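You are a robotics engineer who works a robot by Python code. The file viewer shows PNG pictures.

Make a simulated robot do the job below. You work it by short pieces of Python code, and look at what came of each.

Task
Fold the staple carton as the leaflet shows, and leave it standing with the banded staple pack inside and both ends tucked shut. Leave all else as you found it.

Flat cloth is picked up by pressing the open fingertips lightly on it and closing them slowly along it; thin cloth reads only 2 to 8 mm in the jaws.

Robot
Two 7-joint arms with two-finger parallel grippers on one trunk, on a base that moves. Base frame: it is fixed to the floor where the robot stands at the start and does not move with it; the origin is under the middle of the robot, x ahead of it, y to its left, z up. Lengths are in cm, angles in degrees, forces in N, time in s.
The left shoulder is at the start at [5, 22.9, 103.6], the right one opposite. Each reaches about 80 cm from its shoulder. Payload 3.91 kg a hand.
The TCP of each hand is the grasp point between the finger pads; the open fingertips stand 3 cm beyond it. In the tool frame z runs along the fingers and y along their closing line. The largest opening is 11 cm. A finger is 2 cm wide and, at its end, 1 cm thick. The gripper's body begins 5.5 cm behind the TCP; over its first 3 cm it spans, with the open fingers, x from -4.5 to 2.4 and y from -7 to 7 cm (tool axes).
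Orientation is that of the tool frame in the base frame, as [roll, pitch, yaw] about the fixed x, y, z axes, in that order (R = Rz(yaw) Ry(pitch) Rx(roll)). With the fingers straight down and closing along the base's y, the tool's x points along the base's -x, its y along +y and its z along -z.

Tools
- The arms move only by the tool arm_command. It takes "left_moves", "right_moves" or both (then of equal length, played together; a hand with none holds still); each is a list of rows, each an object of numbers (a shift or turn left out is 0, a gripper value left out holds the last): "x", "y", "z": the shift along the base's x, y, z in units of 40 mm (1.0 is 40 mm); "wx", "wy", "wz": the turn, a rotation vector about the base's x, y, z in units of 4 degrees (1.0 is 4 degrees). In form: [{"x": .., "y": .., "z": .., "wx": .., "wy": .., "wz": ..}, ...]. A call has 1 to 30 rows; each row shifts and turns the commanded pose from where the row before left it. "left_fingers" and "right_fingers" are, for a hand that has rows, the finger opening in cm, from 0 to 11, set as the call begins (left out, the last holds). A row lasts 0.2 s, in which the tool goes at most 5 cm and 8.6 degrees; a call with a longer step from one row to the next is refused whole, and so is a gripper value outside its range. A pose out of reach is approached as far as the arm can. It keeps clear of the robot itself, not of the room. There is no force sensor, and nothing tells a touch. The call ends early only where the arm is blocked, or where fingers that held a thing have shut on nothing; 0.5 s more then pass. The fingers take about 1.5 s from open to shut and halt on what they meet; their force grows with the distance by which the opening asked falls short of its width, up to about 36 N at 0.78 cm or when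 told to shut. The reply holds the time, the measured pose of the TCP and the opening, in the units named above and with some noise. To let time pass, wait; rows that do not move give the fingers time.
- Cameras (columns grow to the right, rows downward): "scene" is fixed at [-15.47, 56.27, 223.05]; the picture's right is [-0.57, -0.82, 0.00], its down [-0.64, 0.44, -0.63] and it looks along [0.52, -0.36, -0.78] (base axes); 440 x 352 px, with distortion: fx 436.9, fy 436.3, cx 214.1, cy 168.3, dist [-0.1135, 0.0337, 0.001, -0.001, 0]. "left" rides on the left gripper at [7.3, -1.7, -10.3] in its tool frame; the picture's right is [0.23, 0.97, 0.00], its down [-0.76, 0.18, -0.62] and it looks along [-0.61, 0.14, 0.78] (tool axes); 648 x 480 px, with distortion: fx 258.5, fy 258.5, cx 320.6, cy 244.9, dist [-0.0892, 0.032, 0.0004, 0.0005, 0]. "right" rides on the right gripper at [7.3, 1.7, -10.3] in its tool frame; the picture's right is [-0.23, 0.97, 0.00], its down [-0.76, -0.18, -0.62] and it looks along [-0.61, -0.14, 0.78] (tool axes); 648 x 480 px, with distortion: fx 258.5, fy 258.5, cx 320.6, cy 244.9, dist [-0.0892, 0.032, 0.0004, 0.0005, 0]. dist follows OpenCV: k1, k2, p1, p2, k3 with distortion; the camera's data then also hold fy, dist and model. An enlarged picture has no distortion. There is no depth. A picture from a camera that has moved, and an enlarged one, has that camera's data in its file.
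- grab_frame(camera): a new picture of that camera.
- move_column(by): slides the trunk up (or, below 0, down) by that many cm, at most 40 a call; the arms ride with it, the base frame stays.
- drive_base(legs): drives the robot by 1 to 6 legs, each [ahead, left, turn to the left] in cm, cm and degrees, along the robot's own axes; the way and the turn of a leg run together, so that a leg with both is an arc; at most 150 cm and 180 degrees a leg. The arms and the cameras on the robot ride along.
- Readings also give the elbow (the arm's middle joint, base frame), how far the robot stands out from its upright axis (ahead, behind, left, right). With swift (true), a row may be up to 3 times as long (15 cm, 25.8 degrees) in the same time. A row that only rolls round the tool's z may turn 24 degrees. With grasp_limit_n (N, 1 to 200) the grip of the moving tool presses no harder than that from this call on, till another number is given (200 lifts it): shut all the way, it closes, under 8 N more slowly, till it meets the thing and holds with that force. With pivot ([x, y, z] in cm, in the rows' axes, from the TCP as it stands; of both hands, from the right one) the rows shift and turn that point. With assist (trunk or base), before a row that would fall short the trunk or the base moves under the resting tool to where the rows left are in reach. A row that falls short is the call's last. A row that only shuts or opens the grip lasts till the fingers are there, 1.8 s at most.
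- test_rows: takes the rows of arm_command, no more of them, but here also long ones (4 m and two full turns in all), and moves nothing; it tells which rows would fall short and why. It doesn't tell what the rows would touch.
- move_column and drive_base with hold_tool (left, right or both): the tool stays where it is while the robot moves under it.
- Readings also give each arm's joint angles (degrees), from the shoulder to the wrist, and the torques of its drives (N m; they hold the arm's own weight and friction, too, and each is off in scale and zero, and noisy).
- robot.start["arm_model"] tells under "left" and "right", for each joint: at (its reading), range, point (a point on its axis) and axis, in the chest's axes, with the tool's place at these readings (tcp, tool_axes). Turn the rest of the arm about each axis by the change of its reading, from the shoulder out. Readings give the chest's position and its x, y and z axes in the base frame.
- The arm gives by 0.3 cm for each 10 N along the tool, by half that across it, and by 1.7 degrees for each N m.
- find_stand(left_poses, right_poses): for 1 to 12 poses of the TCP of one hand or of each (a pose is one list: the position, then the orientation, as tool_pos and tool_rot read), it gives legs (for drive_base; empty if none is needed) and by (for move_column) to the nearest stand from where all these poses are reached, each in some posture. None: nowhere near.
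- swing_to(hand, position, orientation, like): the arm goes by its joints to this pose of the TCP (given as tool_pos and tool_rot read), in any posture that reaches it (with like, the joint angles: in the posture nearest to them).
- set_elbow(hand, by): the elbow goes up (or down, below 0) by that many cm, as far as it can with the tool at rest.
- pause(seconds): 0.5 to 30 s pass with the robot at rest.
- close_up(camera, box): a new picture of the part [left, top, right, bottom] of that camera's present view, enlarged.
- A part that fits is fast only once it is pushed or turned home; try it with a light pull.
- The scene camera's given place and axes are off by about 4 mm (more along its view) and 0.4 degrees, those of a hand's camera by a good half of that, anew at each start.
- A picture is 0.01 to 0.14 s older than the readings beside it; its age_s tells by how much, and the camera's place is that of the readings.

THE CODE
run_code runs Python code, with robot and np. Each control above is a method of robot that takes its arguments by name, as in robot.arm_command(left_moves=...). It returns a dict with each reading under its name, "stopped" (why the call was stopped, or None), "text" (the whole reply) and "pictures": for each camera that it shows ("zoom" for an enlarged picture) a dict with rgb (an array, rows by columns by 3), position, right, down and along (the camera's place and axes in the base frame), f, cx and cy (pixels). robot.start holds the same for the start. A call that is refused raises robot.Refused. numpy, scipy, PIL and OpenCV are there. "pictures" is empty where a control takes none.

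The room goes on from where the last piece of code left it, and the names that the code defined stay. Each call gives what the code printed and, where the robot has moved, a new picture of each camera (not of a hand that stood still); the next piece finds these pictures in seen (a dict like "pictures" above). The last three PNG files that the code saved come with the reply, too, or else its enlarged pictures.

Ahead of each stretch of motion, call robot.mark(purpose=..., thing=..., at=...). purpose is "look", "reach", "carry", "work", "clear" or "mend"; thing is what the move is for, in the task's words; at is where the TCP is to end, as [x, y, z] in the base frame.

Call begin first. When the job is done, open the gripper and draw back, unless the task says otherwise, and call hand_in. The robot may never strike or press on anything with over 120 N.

Request:
begin()

```text
The code runs in /workdir/runs/start0.
clock: 0.0
left_tool_pos: [40.82, 25.27, 104.8]
left_tool_rot: [-180.0, 0.0, 180.0]
left_grip_width: 11.02
left_joint angles: [108.1, 52.9, -75.4, 102.9, -71.3, 115.2, -124.4]
left_joint torques: [9.89, -1.83, 5.44, -1.99, 0.13, 0.09, 0.21]
left_elbow: [23.96, 46.55, 110.2]
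right_tool_pos: [46.05, -11.55, 99.44]
right_tool_rot: [-179.9, 0.1, 179.9]
right_grip_width: 11.01
right_joint angles: [92.4, 27.6, -65.8, 92.6, -86.4, 115.2, -113.7]
right_joint torques: [12.38, 0.28, 6.54, -0.29, 0.28, -0.22, -0.05]
right_elbow: [33.24, -35.61, 105.6]
trunk travel left (down, up): [-25.6, 24.7]
robot x, y, heading: [0.04, -0.02, 0.2]
stands out: [50.5, 29.5, 53.2, 42.7]
chest position: [0.06, 0.11, 103.75]
chest axes: [[1.0, 0.0, 0.0], [0.0, 1.0, 0.0], [0.0, 0.0, 1.0]]
at 0 s; pictures: scene, right, left
```

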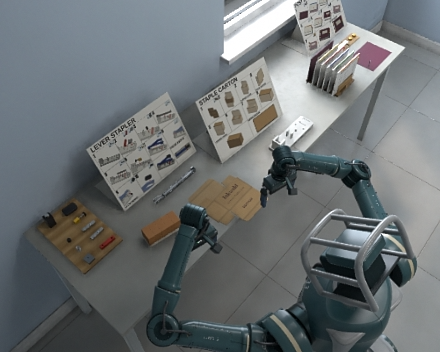

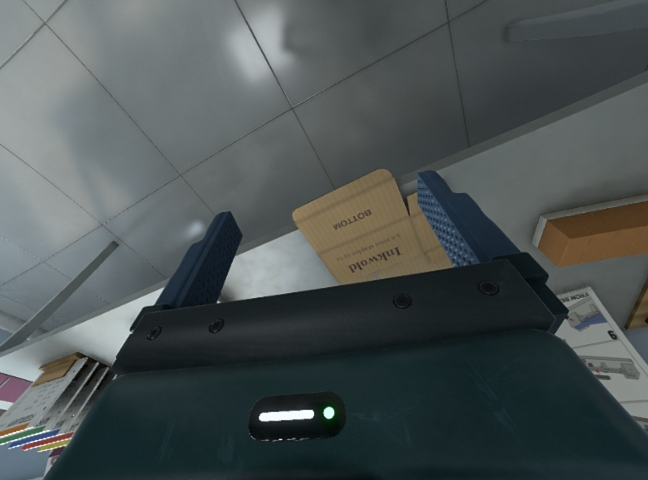

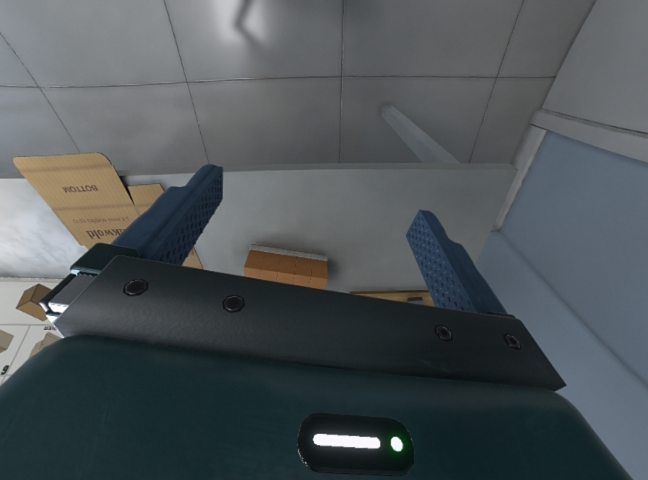

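```python
from PIL import Image
def save(p,name):
    Image.fromarray(np.asarray(p['rgb']).astype('uint8')).save(name)
r=robot.close_up(camera='scene',box=[190,50,300,165])
print(r['text']); print(r['pictures'].keys())
p=r['pictures']['zoom']; print({k:(v if k!='rgb' else v.shape) for k,v in p.items()})
save(p,'a.png')
r=robot.close_up(camera='scene',box=[130,150,280,260]); save(r['pictures']['zoom'],'b.png')
print(robot.start.keys())
print(robot.start['arm_model'])
```

```text
3.00 times; it has an f, cx and cy of its own
dict_keys(['zoom'])
{'position': array([-15.47,  56.27, 223.05]), 'right': array([-0.5691, -0.8223,  0.    ]), 'down': array([-0.6381,  0.4416, -0.6307]), 'along': array([ 0.5186, -0.3589, -0.776 ]), 'f': 1311.5, 'cx': 125.5, 'cy': 360.4, 'age_s': 0.1, 'rgb': (351, 440, 3)}
dict_keys(['stopped', 'text', 'clock', 'left_tool_pos', 'left_tool_rot', 'left_grip_width', 'left_joint angles', 'left_joint torques', 'left_elbow', 'right_tool_pos', 'right_tool_rot', 'right_grip_width', 'right_joint angles', 'right_joint torques', 'right_elbow', 'trunk travel left (down, up)', 'robot x, y, heading', 'stands out', 'chest position', 'chest axes', 'pictures', 'arm_model'])
{'left': {'at': [108.08, 52.89, -75.38, 102.86, -71.34, 115.16, -124.37], 'range': [[-66.0, 170.0], [-23.0, 147.0], [-147.0, 147.0], [2.0, 144.0], [-164.0, 164.0], [-115.0, 115.0], [-172.0, 172.0]], 'point': [[5.0, 16.46, 0.0], [5.0, 22.9, 0.0], [10.33, 30.32, 1.74], [24.09, 46.46, 6.76], [30.41, 40.58, 11.43], [40.83, 25.35, 20.12], [40.84, 25.35, 14.62]], 'axis': [[0.0, -1.0, 0.0], [-0.3104, 0.0, 0.9506], [-0.5735, -0.7975, -0.1873], [0.4917, -0.1523, -0.8574], [-0.5112, 0.7466, -0.4258], [0.8252, 0.5649, -0.0002], [-0.0002, 0.0007, 1.0]], 'slides': [False, False, False, False, False, False, False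], 'tcp': [40.84, 25.34, 1.12], 'tool_axes': [[-1.0, -0.0004, -0.0002], [-0.0004, 1.0, -0.0007], [0.0002, -0.0007, -1.0]]}, 'right': {'at': [92.39, 27.55, -65.79, 92.62, -86.43, 115.16, -113.7], 'range': [[-66.0, 170.0], [-23.0, 147.0], [-147.0, 147.0], [2.0, 144.0], [-164.0, 164.0], [-115.0, 115.0], [-172.0, 172.0]], 'point': [[5.0, -16.46, 0.0], [5.0, -22.9, 0.0], [13.24, -27.2, 0.34], [33.27, -35.62, 2.0], [38.57, -28.52, 6.2], [45.98, -11.61, 14.87], [45.98, -11.61, 9.37]], 'axis': [[0.0, -1.0, 0.0], [0.0417, 0.0, -0.9991], [0.8858, -0.4626, 0.037], [-0.2276, -0.3635, 0.9034], [0.3635, 0.8289, 0.4251], [-0.9158, 0.4017, -0.0002], [0.0002, -0.0001, -1.0]], 'slides': [False, False, False, False, False, False, False], 'tcp': [45.98, -11.61, -4.13], 'tool_axes': [[-1.0, -0.0002, -0.0002], [-0.0002, 1.0, -0.0001], [0.0002, -0.0001, -1.0]]}}
at 0 s; pictures: a.png, b.png
```

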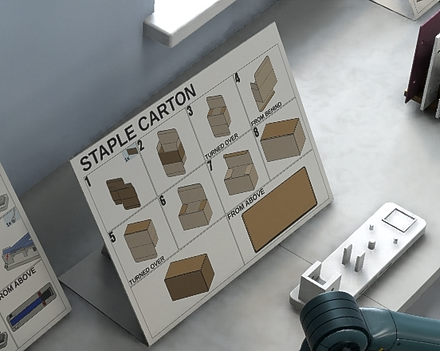

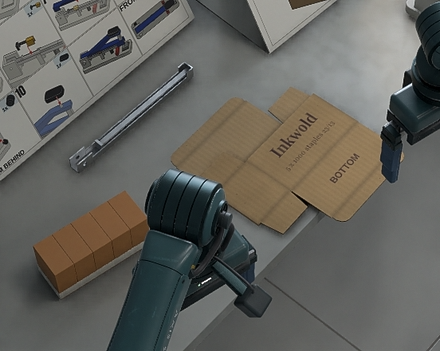

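```python
def cu(cam,box,name=None,scale=2):
    r=robot.close_up(camera=cam,box=box); p=r['pictures']['zoom']
    if name:
        im=Image.fromarray(np.asarray(p['rgb']).astype('uint8'))
        im=im.resize((im.width*scale,im.height*scale),Image.BICUBIC); im.save(name)
    return p
cu('scene',[203,85,253,125],'a.png')
cu('scene',[235,68,285,108],'b.png')
cu('scene',[213,100,263,140],'c.png');
```

```text
at 0 s; pictures: a.png, b.png, c.png
```

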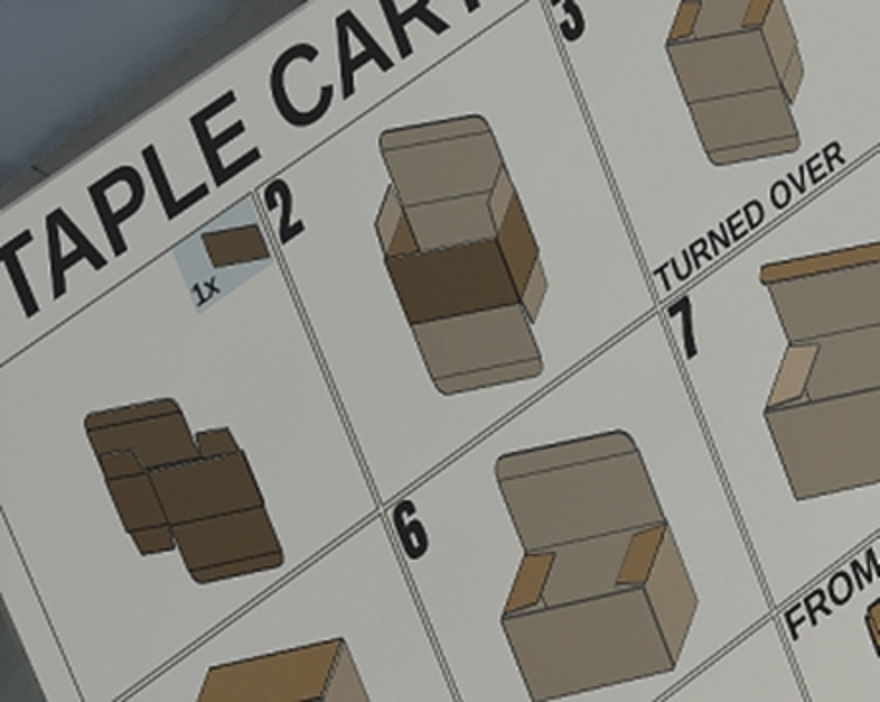

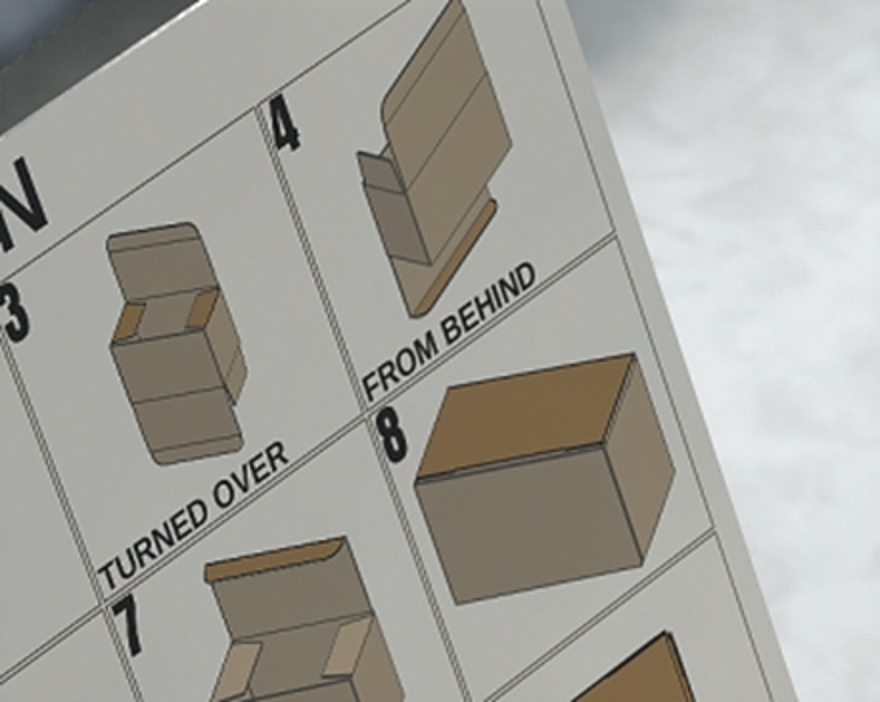

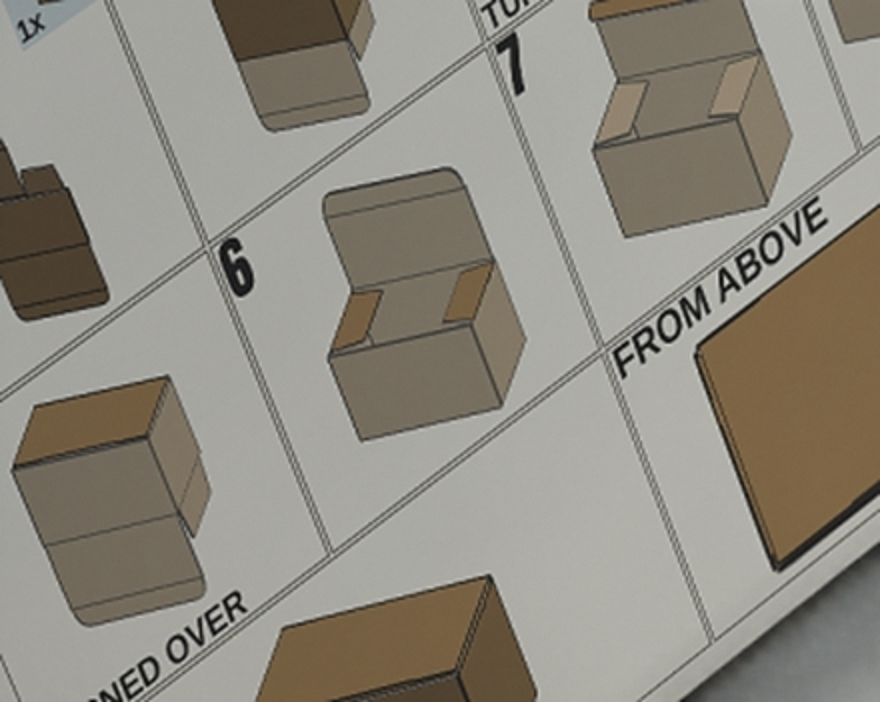

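```python
P1=cu('scene',[185,170,270,238],'a.png')
P2=cu('scene',[130,200,200,256],'b.png')
P3=cu('right',[280,150,480,300],'c.png')
for p in (P1,P2,P3): print({k:(v if k!='rgb' else v.shape) for k,v in p.items()})
```

```text
{'position': array([-15.47,  56.27, 223.05]), 'right': array([-0.5691, -0.8223,  0.    ]), 'down': array([-0.6381,  0.4416, -0.6307]), 'along': array([ 0.5186, -0.3589, -0.776 ]), 'f': 2239.2, 'cx': 150.7, 'cy': -8.7, 'age_s': 0.1, 'rgb': (351, 440, 3)}
{'position': array([-15.47,  56.27, 223.05]), 'right': array([-0.5691, -0.8223,  0.    ]), 'down': array([-0.6381,  0.4416, -0.6307]), 'along': array([ 0.5186, -0.3589, -0.776 ]), 'f': 2702.4, 'cx': 525.6, 'cy': -196.4, 'age_s': 0.1, 'rgb': (351, 440, 3)}
{'position': array([ 38.62,  -9.89, 109.79]), 'right': array([2.283e-01, 9.736e-01, 8.000e-04]), 'down': array([ 0.7615, -0.179 ,  0.623 ]), 'along': array([ 0.6067, -0.1416, -0.7823]), 'f': 798.1, 'cx': 131.4, 'cy': 305.3, 'age_s': 0.105, 'rgb': (481, 648, 3)}
at 0 s; pictures: a.png, b.png, c.png
```

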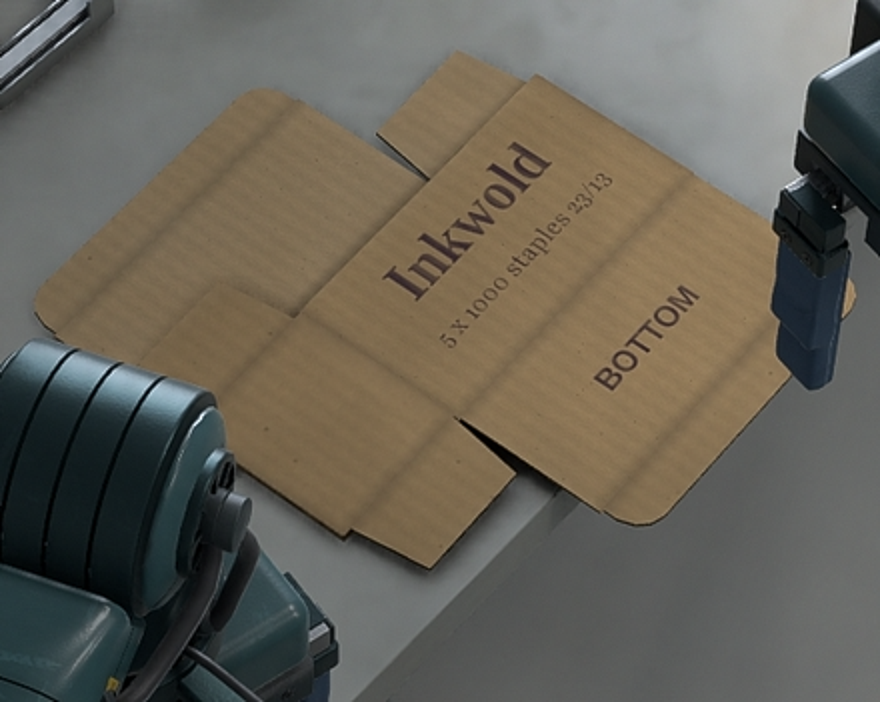

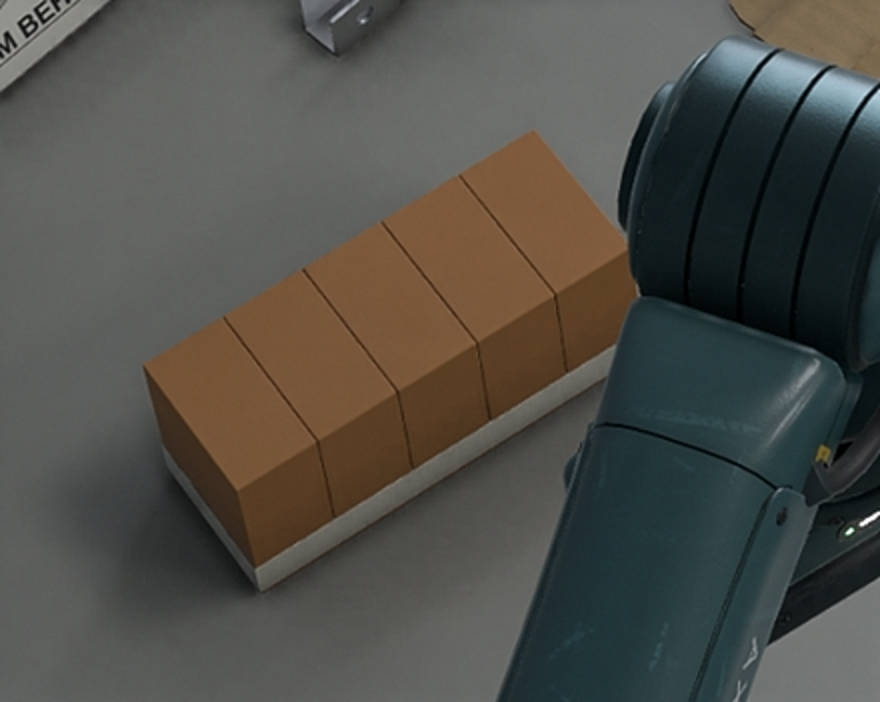

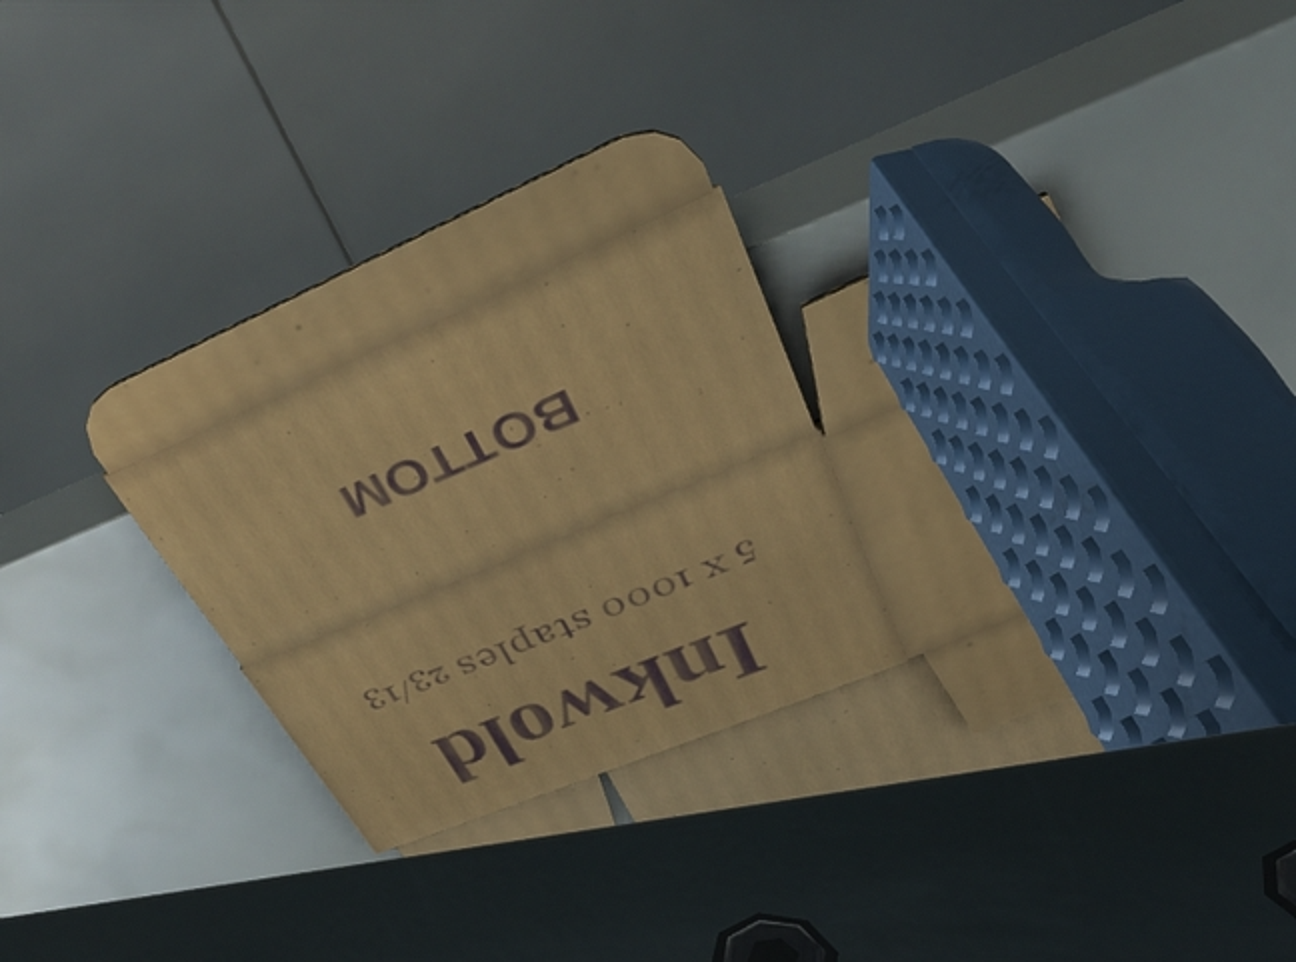

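```python
P4=cu('left',[0,135,180,268],'a.png')
P5=cu('left',[230,215,350,304],'b.png')
def ray(p,u,v,s=2):
    # u,v in image scaled by s
    u=(u+0.5)/s-0.5; v=(v+0.5)/s-0.5
    d=p['along']+p['right']*(u-p['cx'])/p['f']+p['down']*(v-p['cy'])/p['f']
    return np.array(p['position'],float),d/np.linalg.norm(d)
def tri(*rs):
    A=np.zeros((3,3));b=np.zeros(3)
    for o,d in rs:
        M=np.eye(3)-np.outer(d,d);A+=M;b+=M@o
    x=np.linalg.solve(A,b)
    return x,[round(float(np.linalg.norm(np.cross(x-o,d))),2) for o,d in rs]
def onz(r,z):
    o,d=r; return o+d*(z-o[2])/d[2]
def proj(p,X,s=2):
    X=np.asarray(X,float)-p['position']
    z=X@p['along']
    return np.stack([((X@p['right'])/z*p['f']+p['cx']+0.5)*s-0.5,((X@p['down'])/z*p['f']+p['cy']+0.5)*s-0.5],-1)
np.set_printoptions(precision=2,suppress=True)
for a,b in [((458,417),(823,434)),((602,513),(720,186)),((695,172),(241,667)),((535,74),(380,853)),((299,316),(924,655)),((515,474),(803,308)),((428,179),(603,773))]:
    print(tri(ray(P1,*a),ray(P3,*b)))
```

```text
(array([58.96, -2.39, 80.79]), [0.16, 0.16])
(array([52.58, -4.27, 80.85]), [0.32, 0.32])
(array([ 61.88, -15.95,  82.07]), [0.27, 0.27])
(array([ 70.07, -14.23,  80.85]), [0.32, 0.32])
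(array([66.18, -0.1 , 80.59]), [0.01, 0.01])
(array([55.81, -2.72, 80.65]), [0.23, 0.23])
(array([68.65, -8.01, 80.46]), [0.11, 0.11])
at 0 s; pictures: a.png, b.png
```

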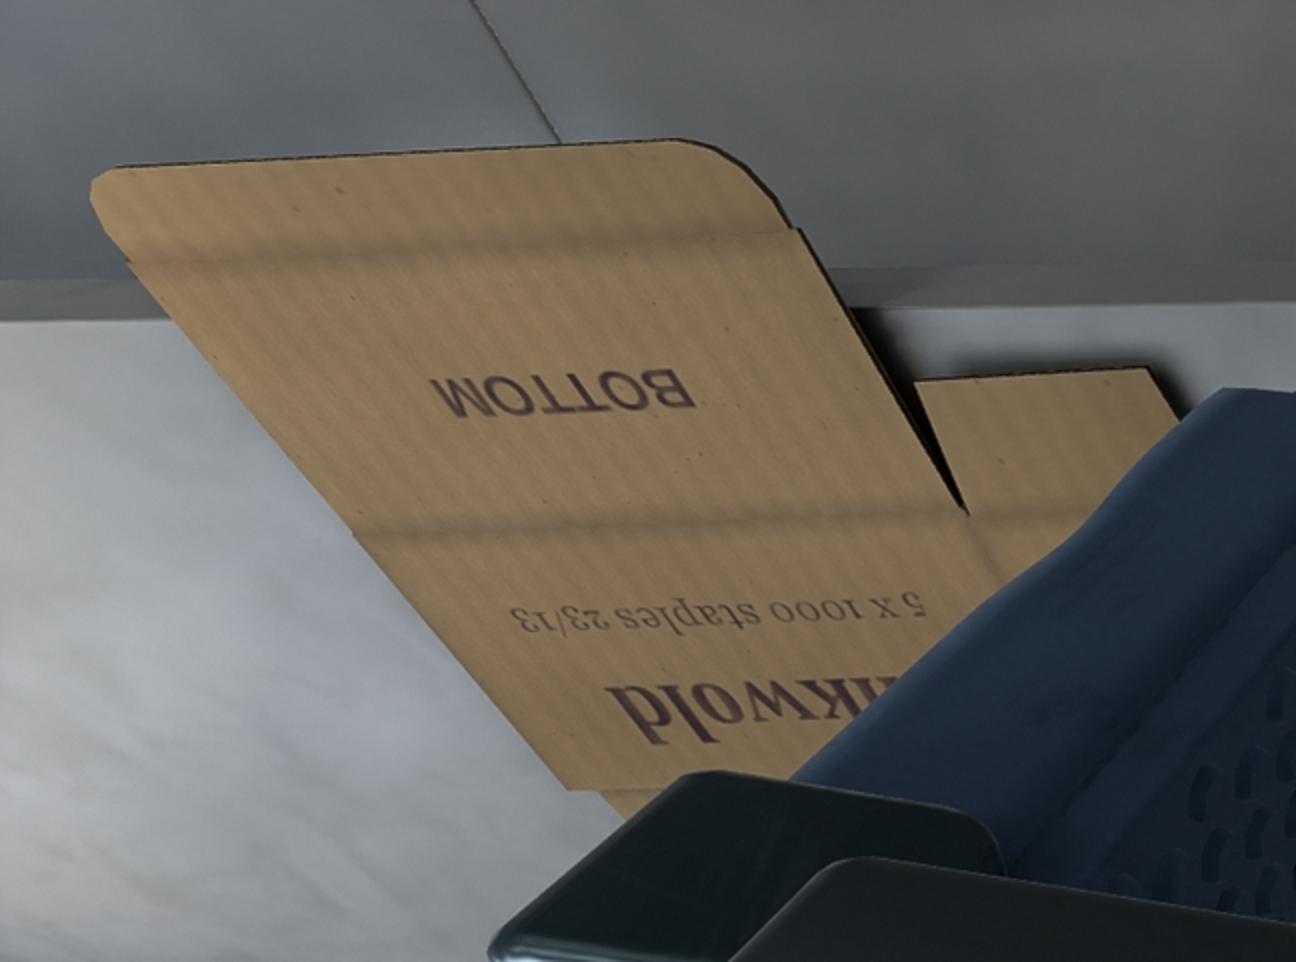

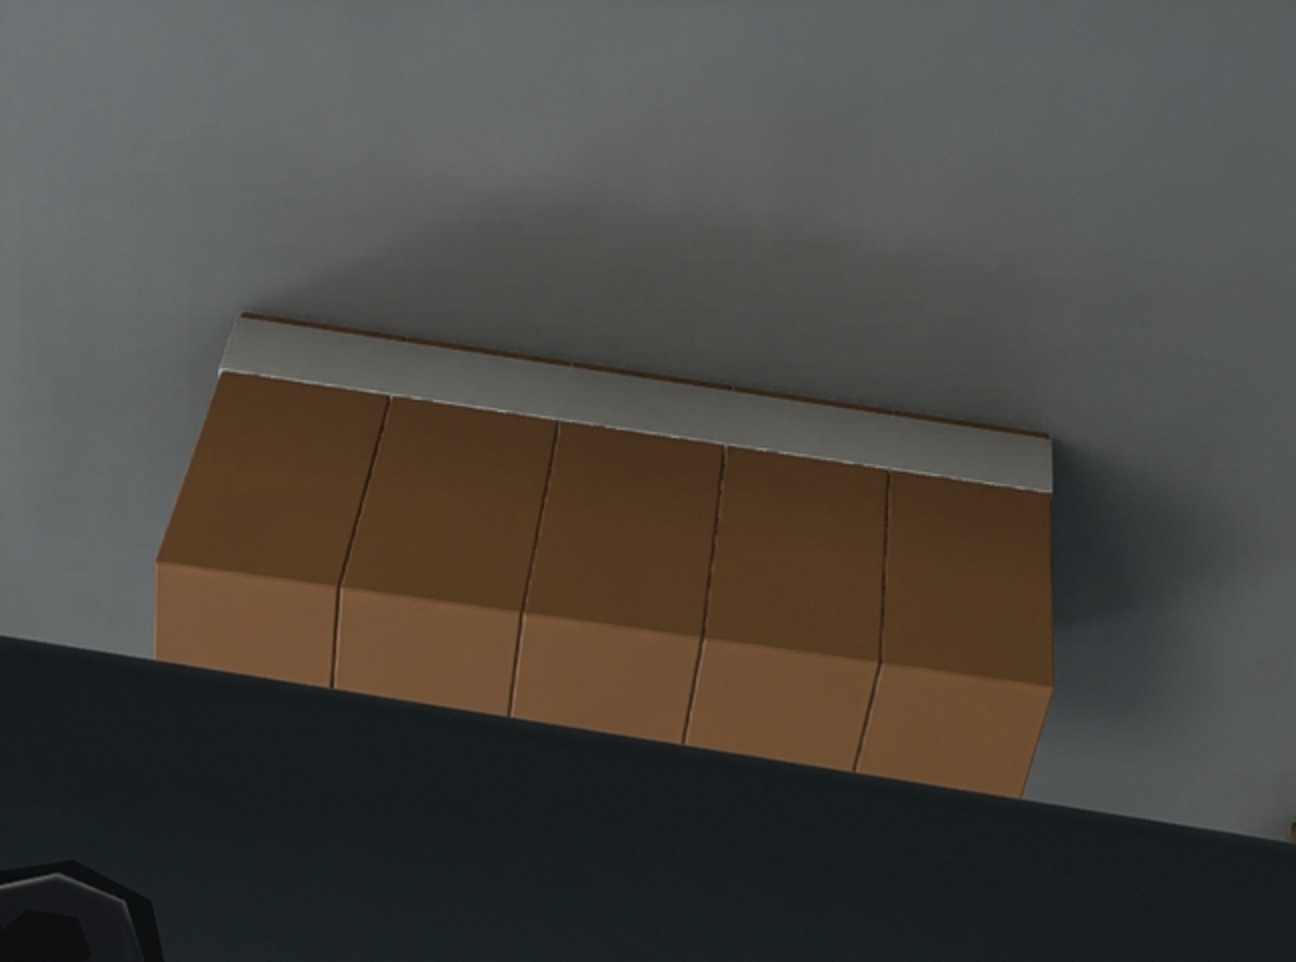

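```python
pts={'hingeL':((458,417),(823,434),(968,514)),'tuckL':((602,513),(720,186),(800,229)),'hingeR':((695,172),(241,667),(352,535)),'topR':((535,74),(380,853),(567,789)),'dust1':((515,474),(803,308),(915,381)),'dust2':((429,568),(1042,195),(1146,367))}
for k,(a,b,c) in pts.items():
    print(k,tri(ray(P3,*b),ray(P4,*c)),tri(ray(P1,*a),ray(P4,*c)),tri(ray(P1,*a),ray(P3,*b),ray(P4,*c)))
print('tuckR',tri(ray(P3,104,476),ray(P4,127,263)))
print('pack')
for a,b in [((262,592),(1049,433)),((238,489),(1053,688)),((316,440),(881,661)),((397,390),(704,636)),((476,342),(525,611)),((553,293),(342,585))]:
    print(tri(ray(P2,*a),ray(P5,*b)))
z=80.6
for k,a in {'hingeL':(458,417),'hingeR':(695,172),'topR':(535,74),'topL':(299,316),'tuckL':(602,513),'side_bl':(346,536),'dust1':(515,474),'dust2':(429,568),'tdR1':(458,50),'tdR2':(377,133),'tdR3':(428,179),'tlid_tuckR':(301,100),'tlid_tuckL':(54,333),'tl1':(244,91),'tl2':(39,290),'tdL':(224,283),'b1':(668,515),'b2':(790,372)}.items():
    print(k,onz(ray(P1,*a),z))
```

```text
hingeL (array([60.56, -1.87, 78.68]), [0.06, 0.06]) (array([61.68, -3.83, 76.31]), [0.64, 0.64]) (array([59.95, -2.18, 79.28]), [0.84, 0.25, 0.69])
tuckL (array([53.92, -3.84, 78.65]), [0.1, 0.1]) (array([55.57, -6.78, 74.71]), [0.39, 0.39]) (array([53.48, -4.18, 79.09]), [0.87, 0.38, 0.61])
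hingeR (array([ 64.4 , -16.48,  78.76]), [0.05, 0.05]) (array([ 65.49, -18.66,  76.91]), [0.53, 0.53]) (array([ 64.09, -16.84,  79.01]), [0.92, 0.41, 0.54])
topR (array([ 71.97, -14.29,  78.8 ]), [0.05, 0.05]) (array([ 72.74, -15.8 ,  77.66]), [0.56, 0.56]) (array([ 71.53, -14.54,  79.17]), [0.81, 0.3, 0.54])
dust1 (array([57.13, -2.26, 78.7 ]), [0.09, 0.09]) (array([58.57, -4.58, 75.57]), [0.48, 0.48]) (array([56.66, -2.55, 79.19]), [0.78, 0.3, 0.59])
dust2 (array([55.8 ,  2.74, 78.34]), [0.11, 0.11]) (array([57.69,  0.21, 74.2 ]), [0.51, 0.51]) (array([55.31,  2.4 , 78.86]), [0.75, 0.3, 0.61])
tuckR (array([ 57.87, -18.18,  78.83]), [0.01, 0.01])
pack
(array([61.63, 31.16, 81.37]), [0.12, 0.12])
(array([61.89, 31.12, 86.83]), [0.19, 0.19])
(array([62.  , 28.53, 86.8 ]), [0.25, 0.25])
(array([62.  , 25.87, 86.94]), [0.32, 0.32])
(array([62.04, 23.24, 87.  ]), [0.37, 0.37])
(array([62.29, 20.57, 86.83]), [0.44, 0.44])
hingeL [58.88 -2.4  80.6 ]
hingeR [ 62.93 -16.93  80.6 ]
topR [ 70.5  -14.65  80.6 ]
topL [66.16 -0.08 80.6 ]
tuckL [52.35 -4.31 80.6 ]
side_bl [56.97  4.14 80.6 ]
dust1 [55.59 -2.66 80.6 ]
dust2 [54.08  2.41 80.6 ]
tdR1 [ 73.26 -12.82  80.6 ]
tdR2 [71.69 -7.69 80.6 ]
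tdR3 [68.67 -8.03 80.6 ]
tlid_tuckR [74.78 -6.14 80.6 ]
tlid_tuckL [70.88  8.13 80.6 ]
tl1 [76.46 -4.52 80.6 ]
tl2 [72.91  7.52 80.6 ]
tdL [69.1   1.43 80.6 ]
b1 [50.87 -6.29 80.6 ]
b2 [ 53.32 -14.06  80.6 ]
at 0 s; pictures: none, as the robot has not moved
```

```python
P6=cu('scene',[245,155,315,211],'a.png',3)
P7=cu('scene',[170,205,240,261],'b.png',3)
P8=cu('right',[130,190,290,310],'c.png',2)
for hand,p in (('right',P6),('left',P7)):
    t=np.array(robot.start[hand+'_tool_pos'])
    for dx in (-1,1):
        for dy in (-6.5,-5.5,5.5,6.5):
            print(hand,dx,dy,proj(p,t+[dx,dy,-3],3))
```

```text
right -1 -6.5 [814.26 689.13]
right -1 -5.5 [774.51 713.2 ]
right -1 5.5 [324.86 985.52]
right -1 6.5 [ 282.83 1010.98]
right 1 -6.5 [746.18 620.17]
right 1 -5.5 [706.53 643.93]
right 1 5.5 [258.18 912.62]
right 1 6.5 [216.27 937.73]
left -1 -6.5 [793.83 786.96]
left -1 -5.5 [744.51 817.28]
left -1 5.5 [ 184.26 1161.67]
left -1 6.5 [ 131.66 1194.01]
left 1 -6.5 [726.68 700.24]
left 1 -5.5 [677.55 730.1 ]
left 1 5.5 [ 119.68 1069.21]
left 1 6.5 [  67.32 1101.04]
at 0 s; pictures: a.png, b.png, c.png
```

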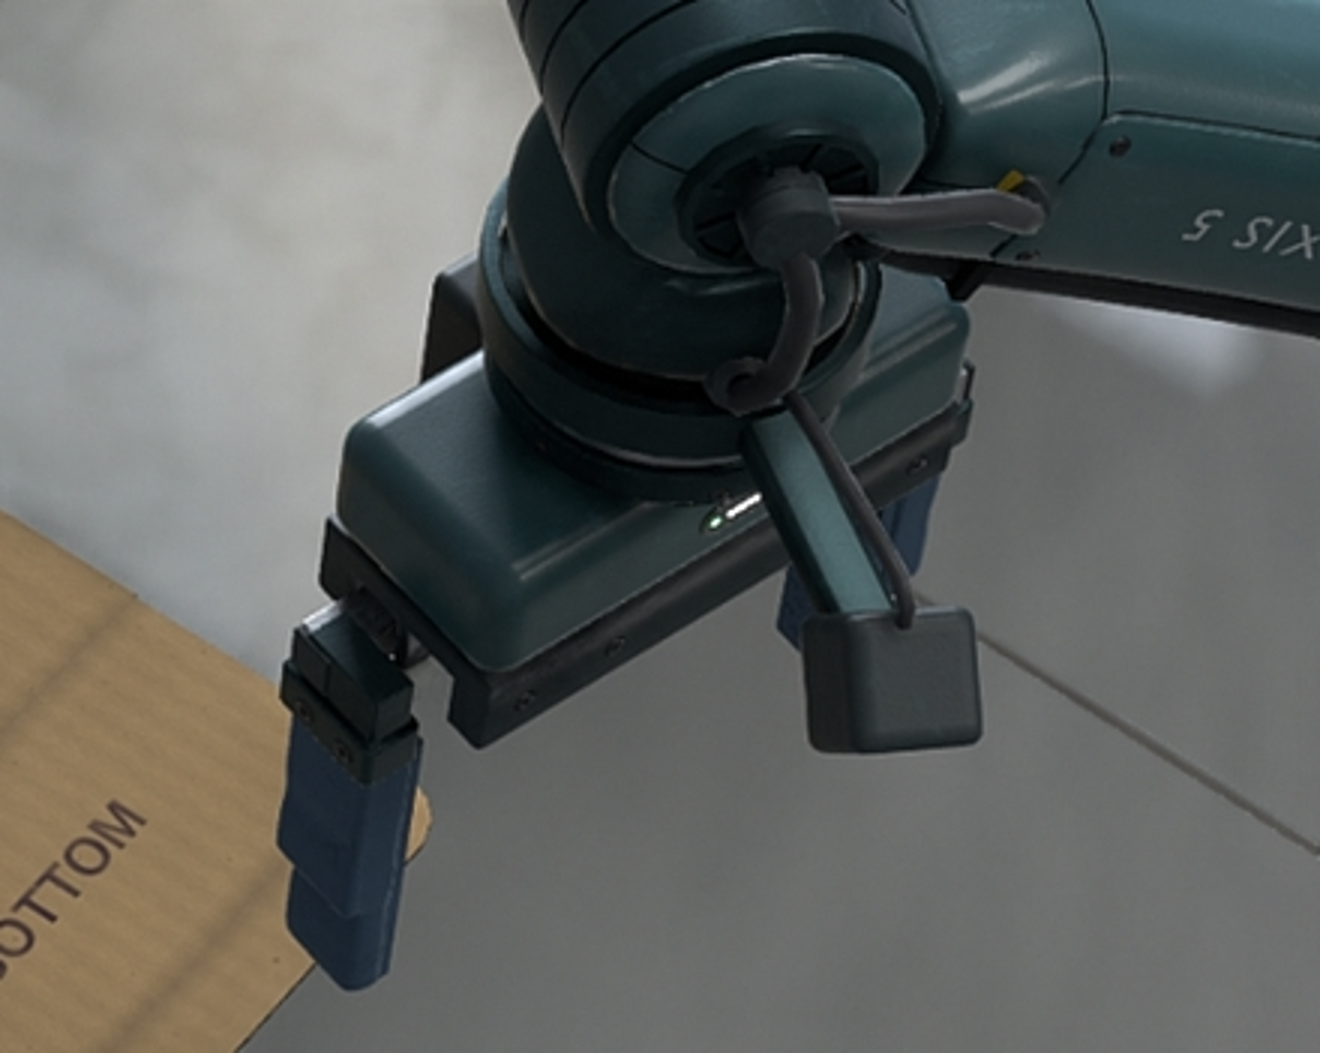

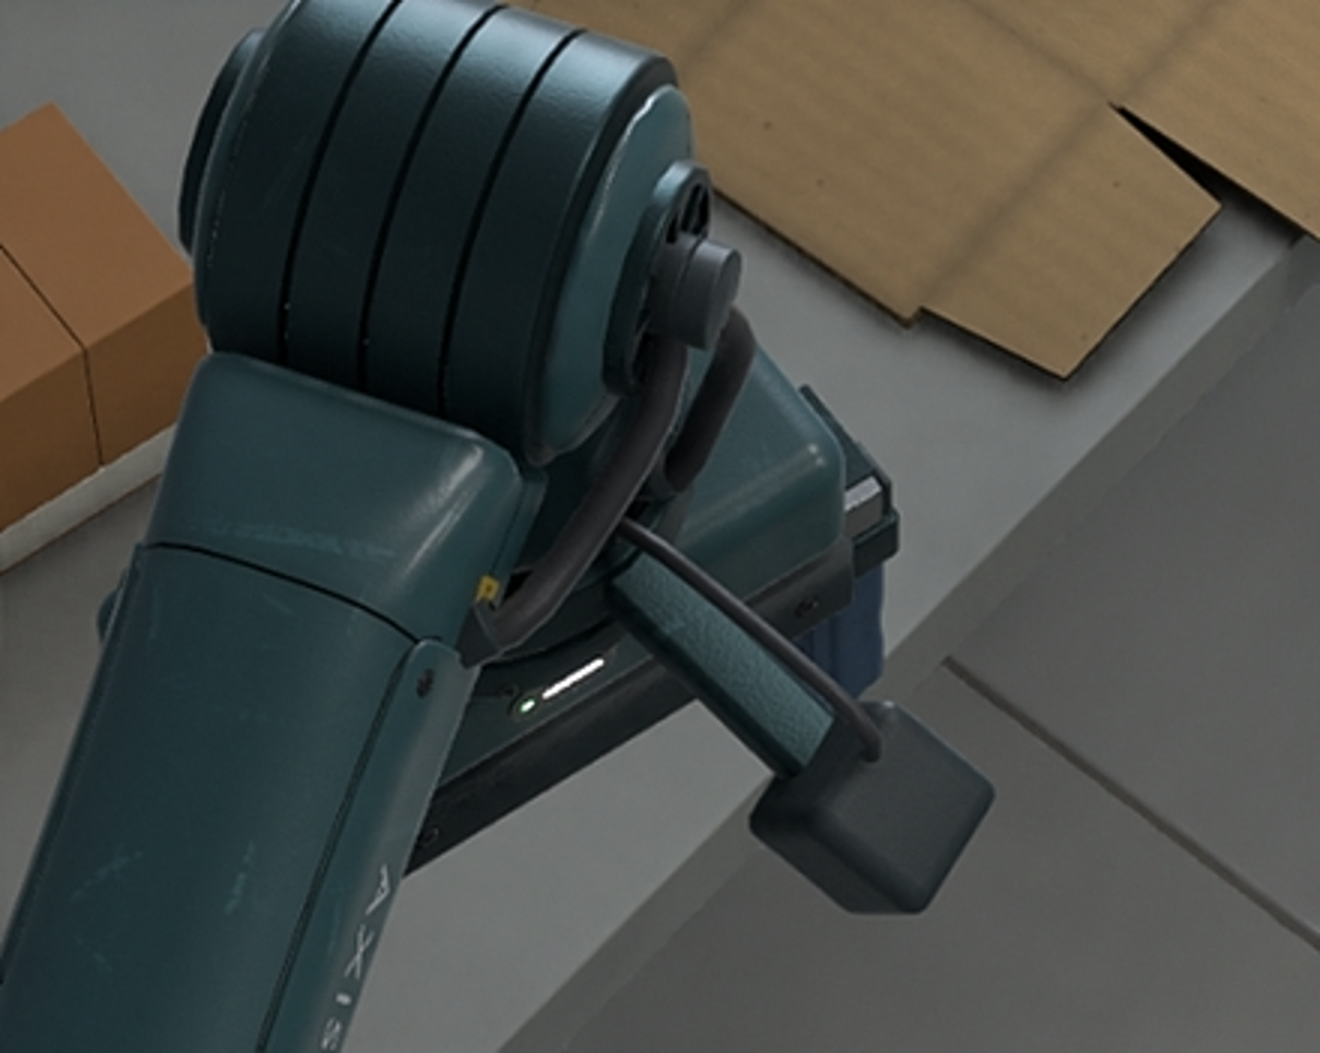

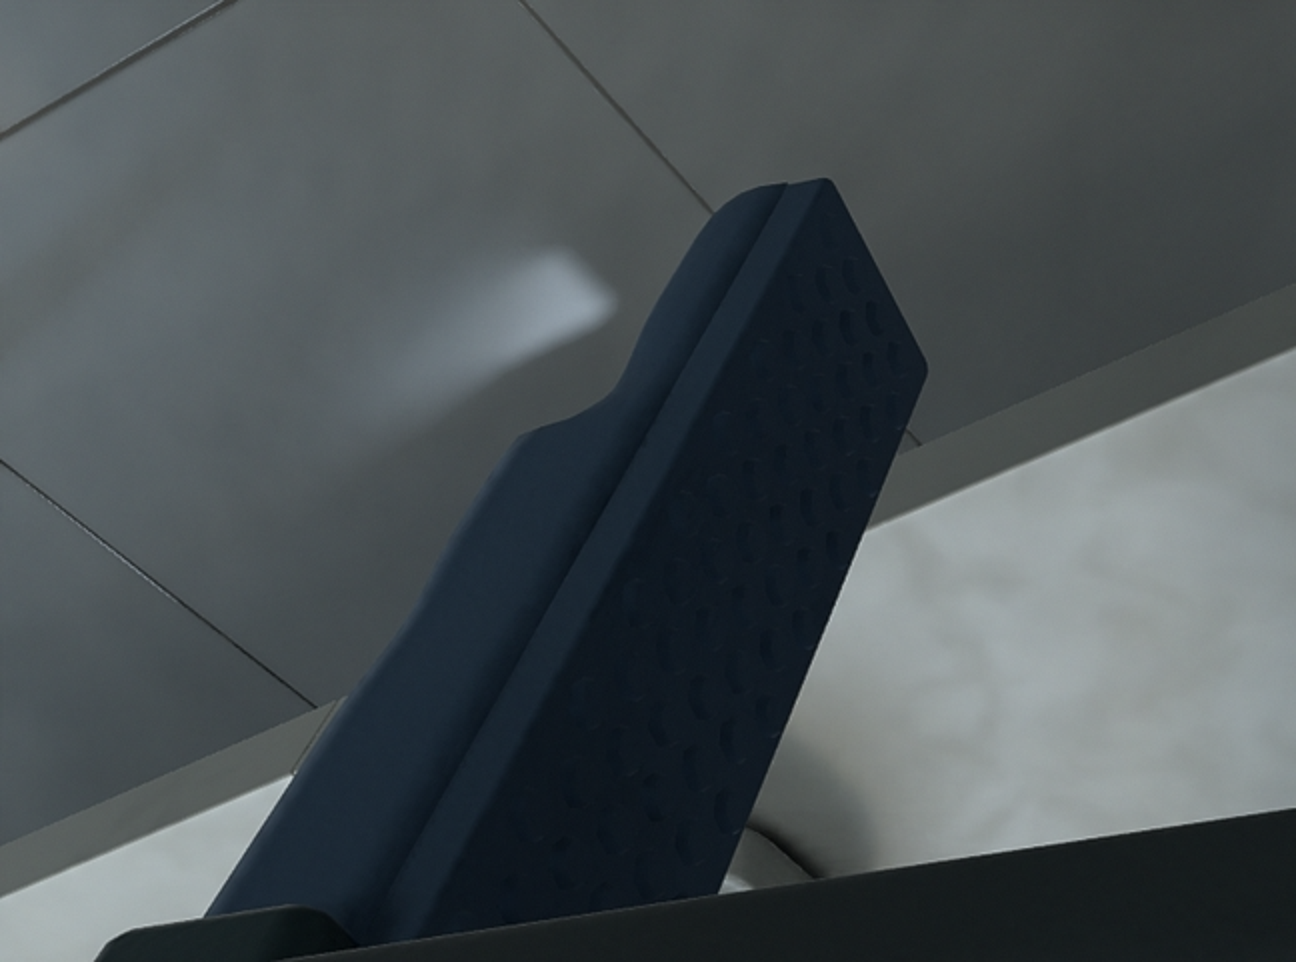

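```python
P9=cu('left',[110,150,270,270],'a.png',2)
P10=cu('left',[380,195,540,315],'b.png',2)
from scipy.spatial.transform import Rotation as Rot
def Rm(rpy): return Rot.from_euler('xyz',rpy,degrees=True).as_matrix()
S0=robot.start
for hand,p,ys in (('right',P8,-1),('right',P3,1),('left',P9,-1),('left',P10,1)):
    t=np.array(S0[hand+'_tool_pos']);R=Rm(S0[hand+'_tool_rot'])
    for dx in (1,-1):
        print(hand,ys,dx,proj(p,t+R@[dx,5.5*ys,3],2))
```

```text
right -1 1 [819.3  165.22]
right -1 -1 [925.48 367.69]
right 1 1 [863.44 137.18]
right 1 -1 [863.21 337.4 ]
left -1 1 [935.93 177.48]
left -1 -1 [937.17 426.85]
left 1 1 [269.93 131.97]
left 1 -1 [161.64 334.66]
at 0 s; pictures: a.png, b.png
```

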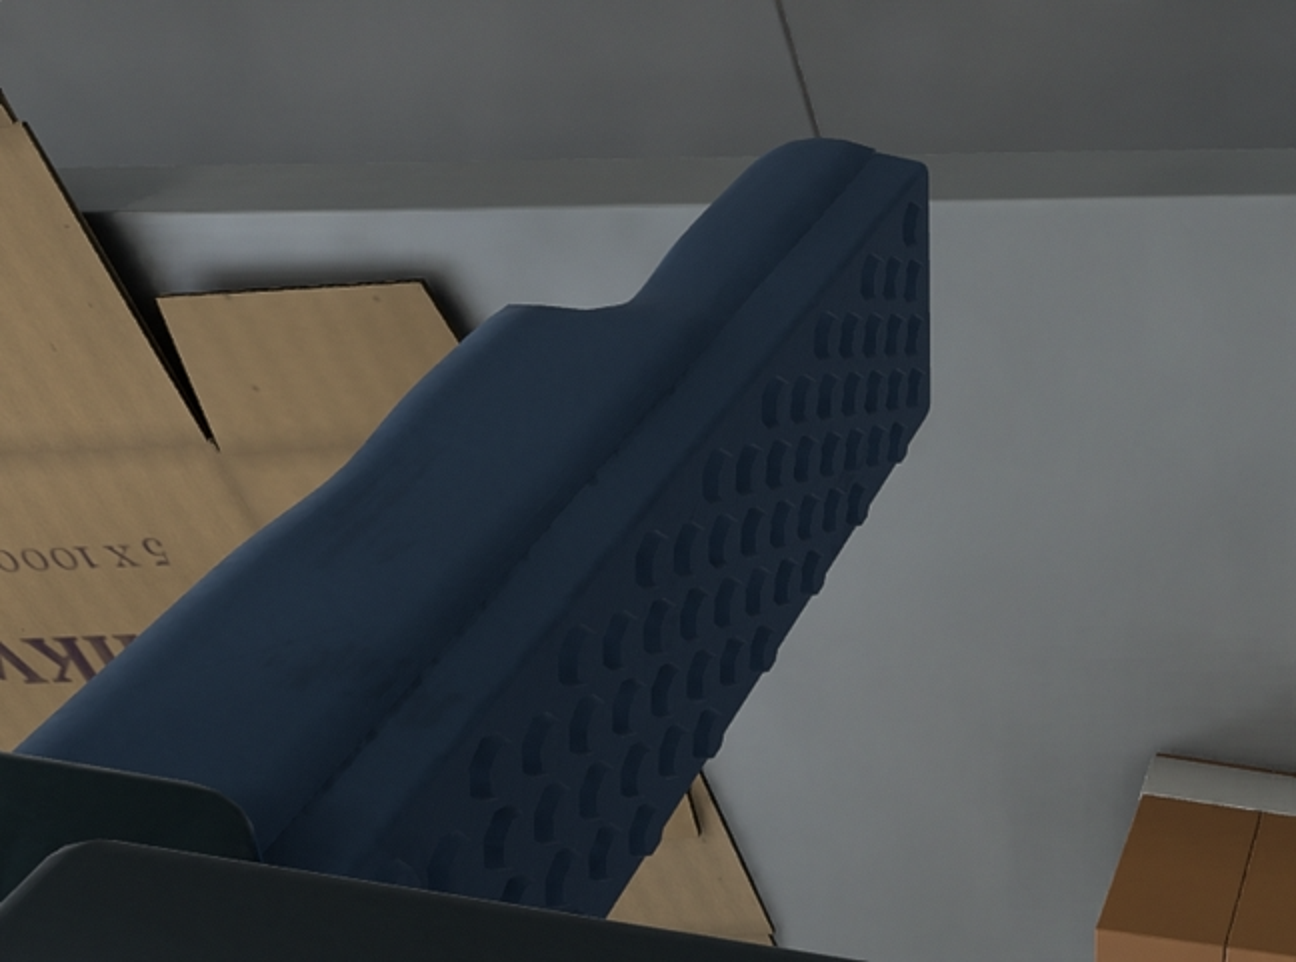

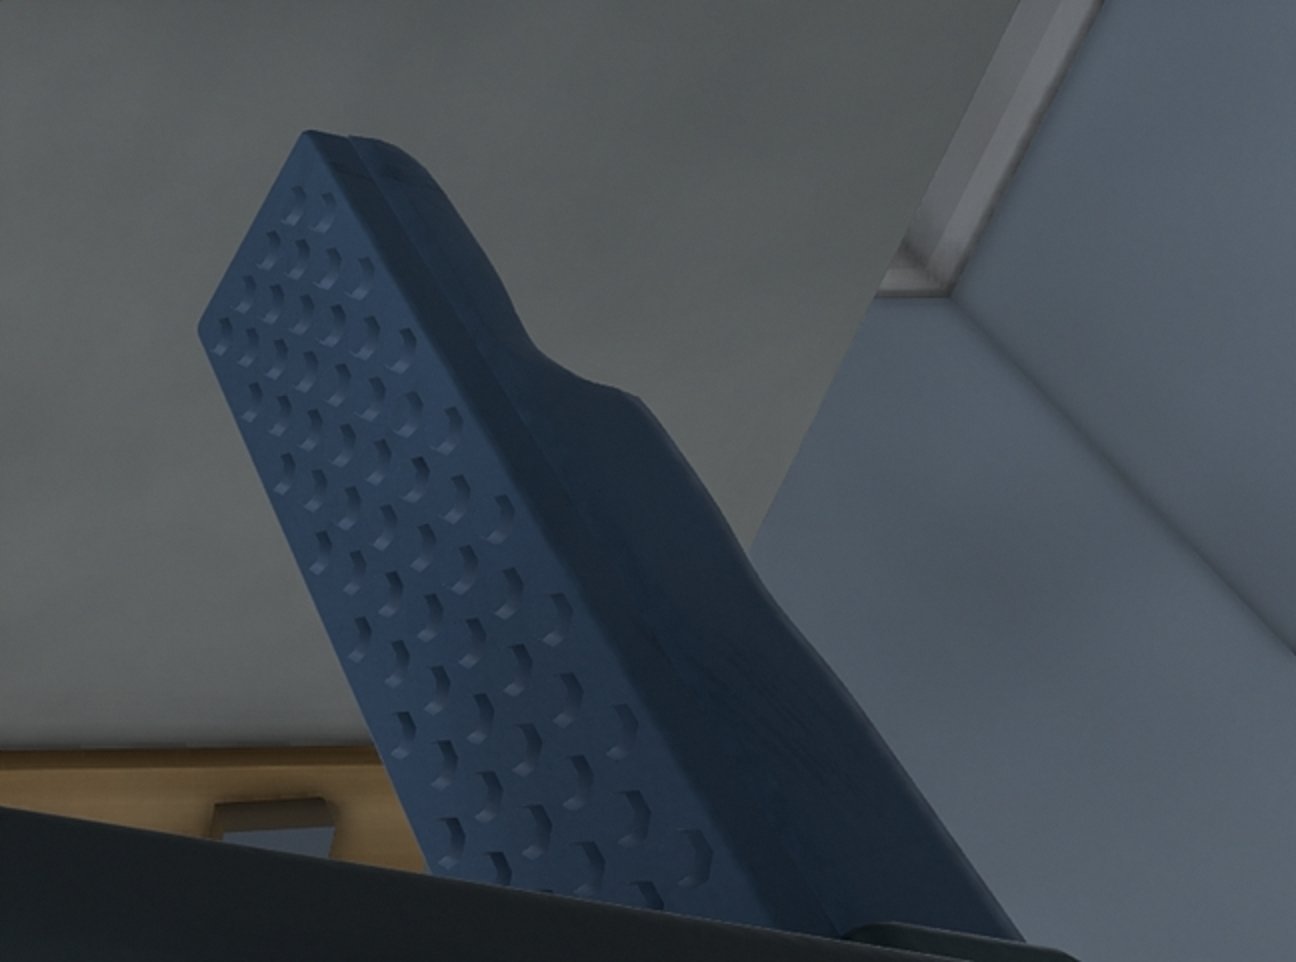

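```python
from scipy.optimize import least_squares
for p,c in ((P1,'scene'),(P2,'scene'),(P3,'right'),(P4,'left'),(P5,'left'),(P6,'scene'),(P7,'scene'),(P8,'right'),(P9,'left'),(P10,'left')): p['cam']=c
CAL={c:np.zeros(6) for c in ('scene','left','right')}
def campose(p,cal=None):
    cal=CAL if cal is None else cal
    C=np.stack([p['right'],p['down'],p['along']],1).astype(float)
    k=cal[p['cam']]
    return np.array(p['position'],float)+C@k[:3], C@Rot.from_rotvec(np.radians(k[3:])).as_matrix()
def ray(p,u,v,s=2):
    o,C=campose(p)
    u=(u+0.5)/s-0.5; v=(v+0.5)/s-0.5
    d=C@np.array([(u-p['cx'])/p['f'],(v-p['cy'])/p['f'],1]); return o,d/np.linalg.norm(d)
def proj(p,X,s=2,cal=None):
    o,C=campose(p,cal)
    Y=(np.asarray(X,float)-o)@C
    return np.stack([(Y[...,0]/Y[...,2]*p['f']+p['cx']+0.5)*s-0.5,(Y[...,1]/Y[...,2]*p['f']+p['cy']+0.5)*s-0.5],-1)
def cu(cam,box,name=None,scale=2):
    r=robot.close_up(camera=cam,box=[int(round(b)) for b in box]); p=r['pictures']['zoom']; p['cam']=cam
    if name:
        im=Image.fromarray(np.asarray(p['rgb']).astype('uint8'))
        im=im.resize((int(im.width*scale),int(im.height*scale)),Image.BICUBIC); im.save(name)
    return p
def tw(S,hand,v): return np.array(S[hand+'_tool_pos'])+Rm(S[hand+'_tool_rot'])@np.array(v,float)
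KNOWN=[(P8,(828,175),2,tw(S0,'right',[1,-5.5,3]),6),(P8,(930,372),2,tw(S0,'right',[-1,-5.5,3]),6),
(P3,(870,155),2,tw(S0,'right',[1,5.5,3]),6),(P3,(868,353),2,tw(S0,'right',[-1,5.5,3]),6),
(P9,(929,162),2,tw(S0,'left',[1,-5.5,3]),6),(P9,(930,411),2,tw(S0,'left',[-1,-5.5,3]),6),
(P10,(303,127),2,tw(S0,'left',[1,5.5,3]),6),(P10,(196,329),2,tw(S0,'left',[-1,5.5,3]),6),
(P6,(387,974),3,tw(S0,'right',[1,5.5,3]),6)]
FREE={k:[(P1,a,2),(P3,b,2),(P4,c,2)] for k,(a,b,c) in pts.items()}
FREE['topL']=[(P1,(299,316),2),(P3,(924,655),2)]
FREE['tdR3']=[(P1,(428,179),2),(P3,(603,773),2)]
FREE['tuckR']=[(P3,(104,476),2),(P4,(127,263),2)]
for i,(a,b) in enumerate([((262,592),(1049,433)),((238,489),(1053,688)),((316,440),(881,661)),((397,390),(704,636)),((476,342),(525,611)),((553,293),(342,585))]):
    FREE['pk%d'%i]=[(P2,a,2),(P5,b,2)]
def BA(verbose=True):
    names=list(FREE)
    x0=np.concatenate([CAL['scene'],CAL['left'],CAL['right']]+[tri(*[ray(p,*uv,s) for p,uv,s in FREE[n]])[0] for n in names])
    sig=np.array([.4,.4,.8,.4,.4,.4]+[.2,.2,.3,.25,.25,.25]*2)
    def f(x):
        cal={'scene':x[:6],'left':x[6:12],'right':x[12:18]}
        r=[x[:18]/sig]
        for p,uv,s,X,sg in KNOWN: r.append((proj(p,X,s,cal)-uv)/sg)
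        for i,n in enumerate(names):
            for p,uv,s in FREE[n]: r.append((proj(p,x[18+3*i:21+3*i],s,cal)-uv)/(2.0 if p['cam']=='scene' else max(2.0,p['f']*s*0.002)))
        return np.concatenate(r)
    s=least_squares(f,x0); x=s.x
    CAL.update({'scene':x[:6],'left':x[6:12],'right':x[12:18]})
    cov=np.linalg.inv(s.jac.T@s.jac); sd=np.sqrt(np.diag(cov))
    if verbose:
        print(CAL,'cost',s.cost,len(s.fun))
        for i,n in enumerate(names): print(n,x[18+3*i:21+3*i],sd[18+3*i:21+3*i])
    return {n:x[18+3*i:21+3*i] for i,n in enumerate(names)}
X=BA()
```

```text
{'scene': array([-0.1 , -0.06, -0.08, -0.09, -0.41,  0.23]), 'left': array([-0.1 ,  0.02,  0.4 ,  0.06, -0.05,  0.06]), 'right': array([-0.03, -0.13, -0.05, -0.13, -0.04, -0.32])} cost 8.04205552738091 108
hingeL [60.59 -1.88 78.49] [0.15 0.09 0.21]
tuckL [53.99 -3.87 78.39] [0.12 0.08 0.2 ]
hingeR [ 64.64 -16.62  78.41] [0.22 0.15 0.29]
topR [ 72.22 -14.34  78.52] [0.26 0.15 0.29]
dust1 [57.22 -2.25 78.45] [0.13 0.09 0.2 ]
dust2 [55.85  2.76 78.12] [0.12 0.08 0.19]
topL [67.8   0.49 78.71] [0.2  0.1  0.24]
tdR3 [70.7  -7.8  78.16] [0.25 0.12 0.3 ]
tuckR [ 58.1  -18.36  78.42] [0.18 0.16 0.29]
pk0 [64.17 31.78 78.14] [0.3  0.13 0.39]
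pk1 [64.16 31.73 84.29] [0.28 0.12 0.31]
pk2 [64.39 29.01 84.1 ] [0.29 0.11 0.33]
pk3 [64.47 26.2  84.12] [0.3  0.11 0.35]
pk4 [64.55 23.43 84.12] [0.3  0.1  0.36]
pk5 [64.78 20.62 83.98] [0.31 0.11 0.38]
at 0 s; pictures: none, as the robot has not moved
```

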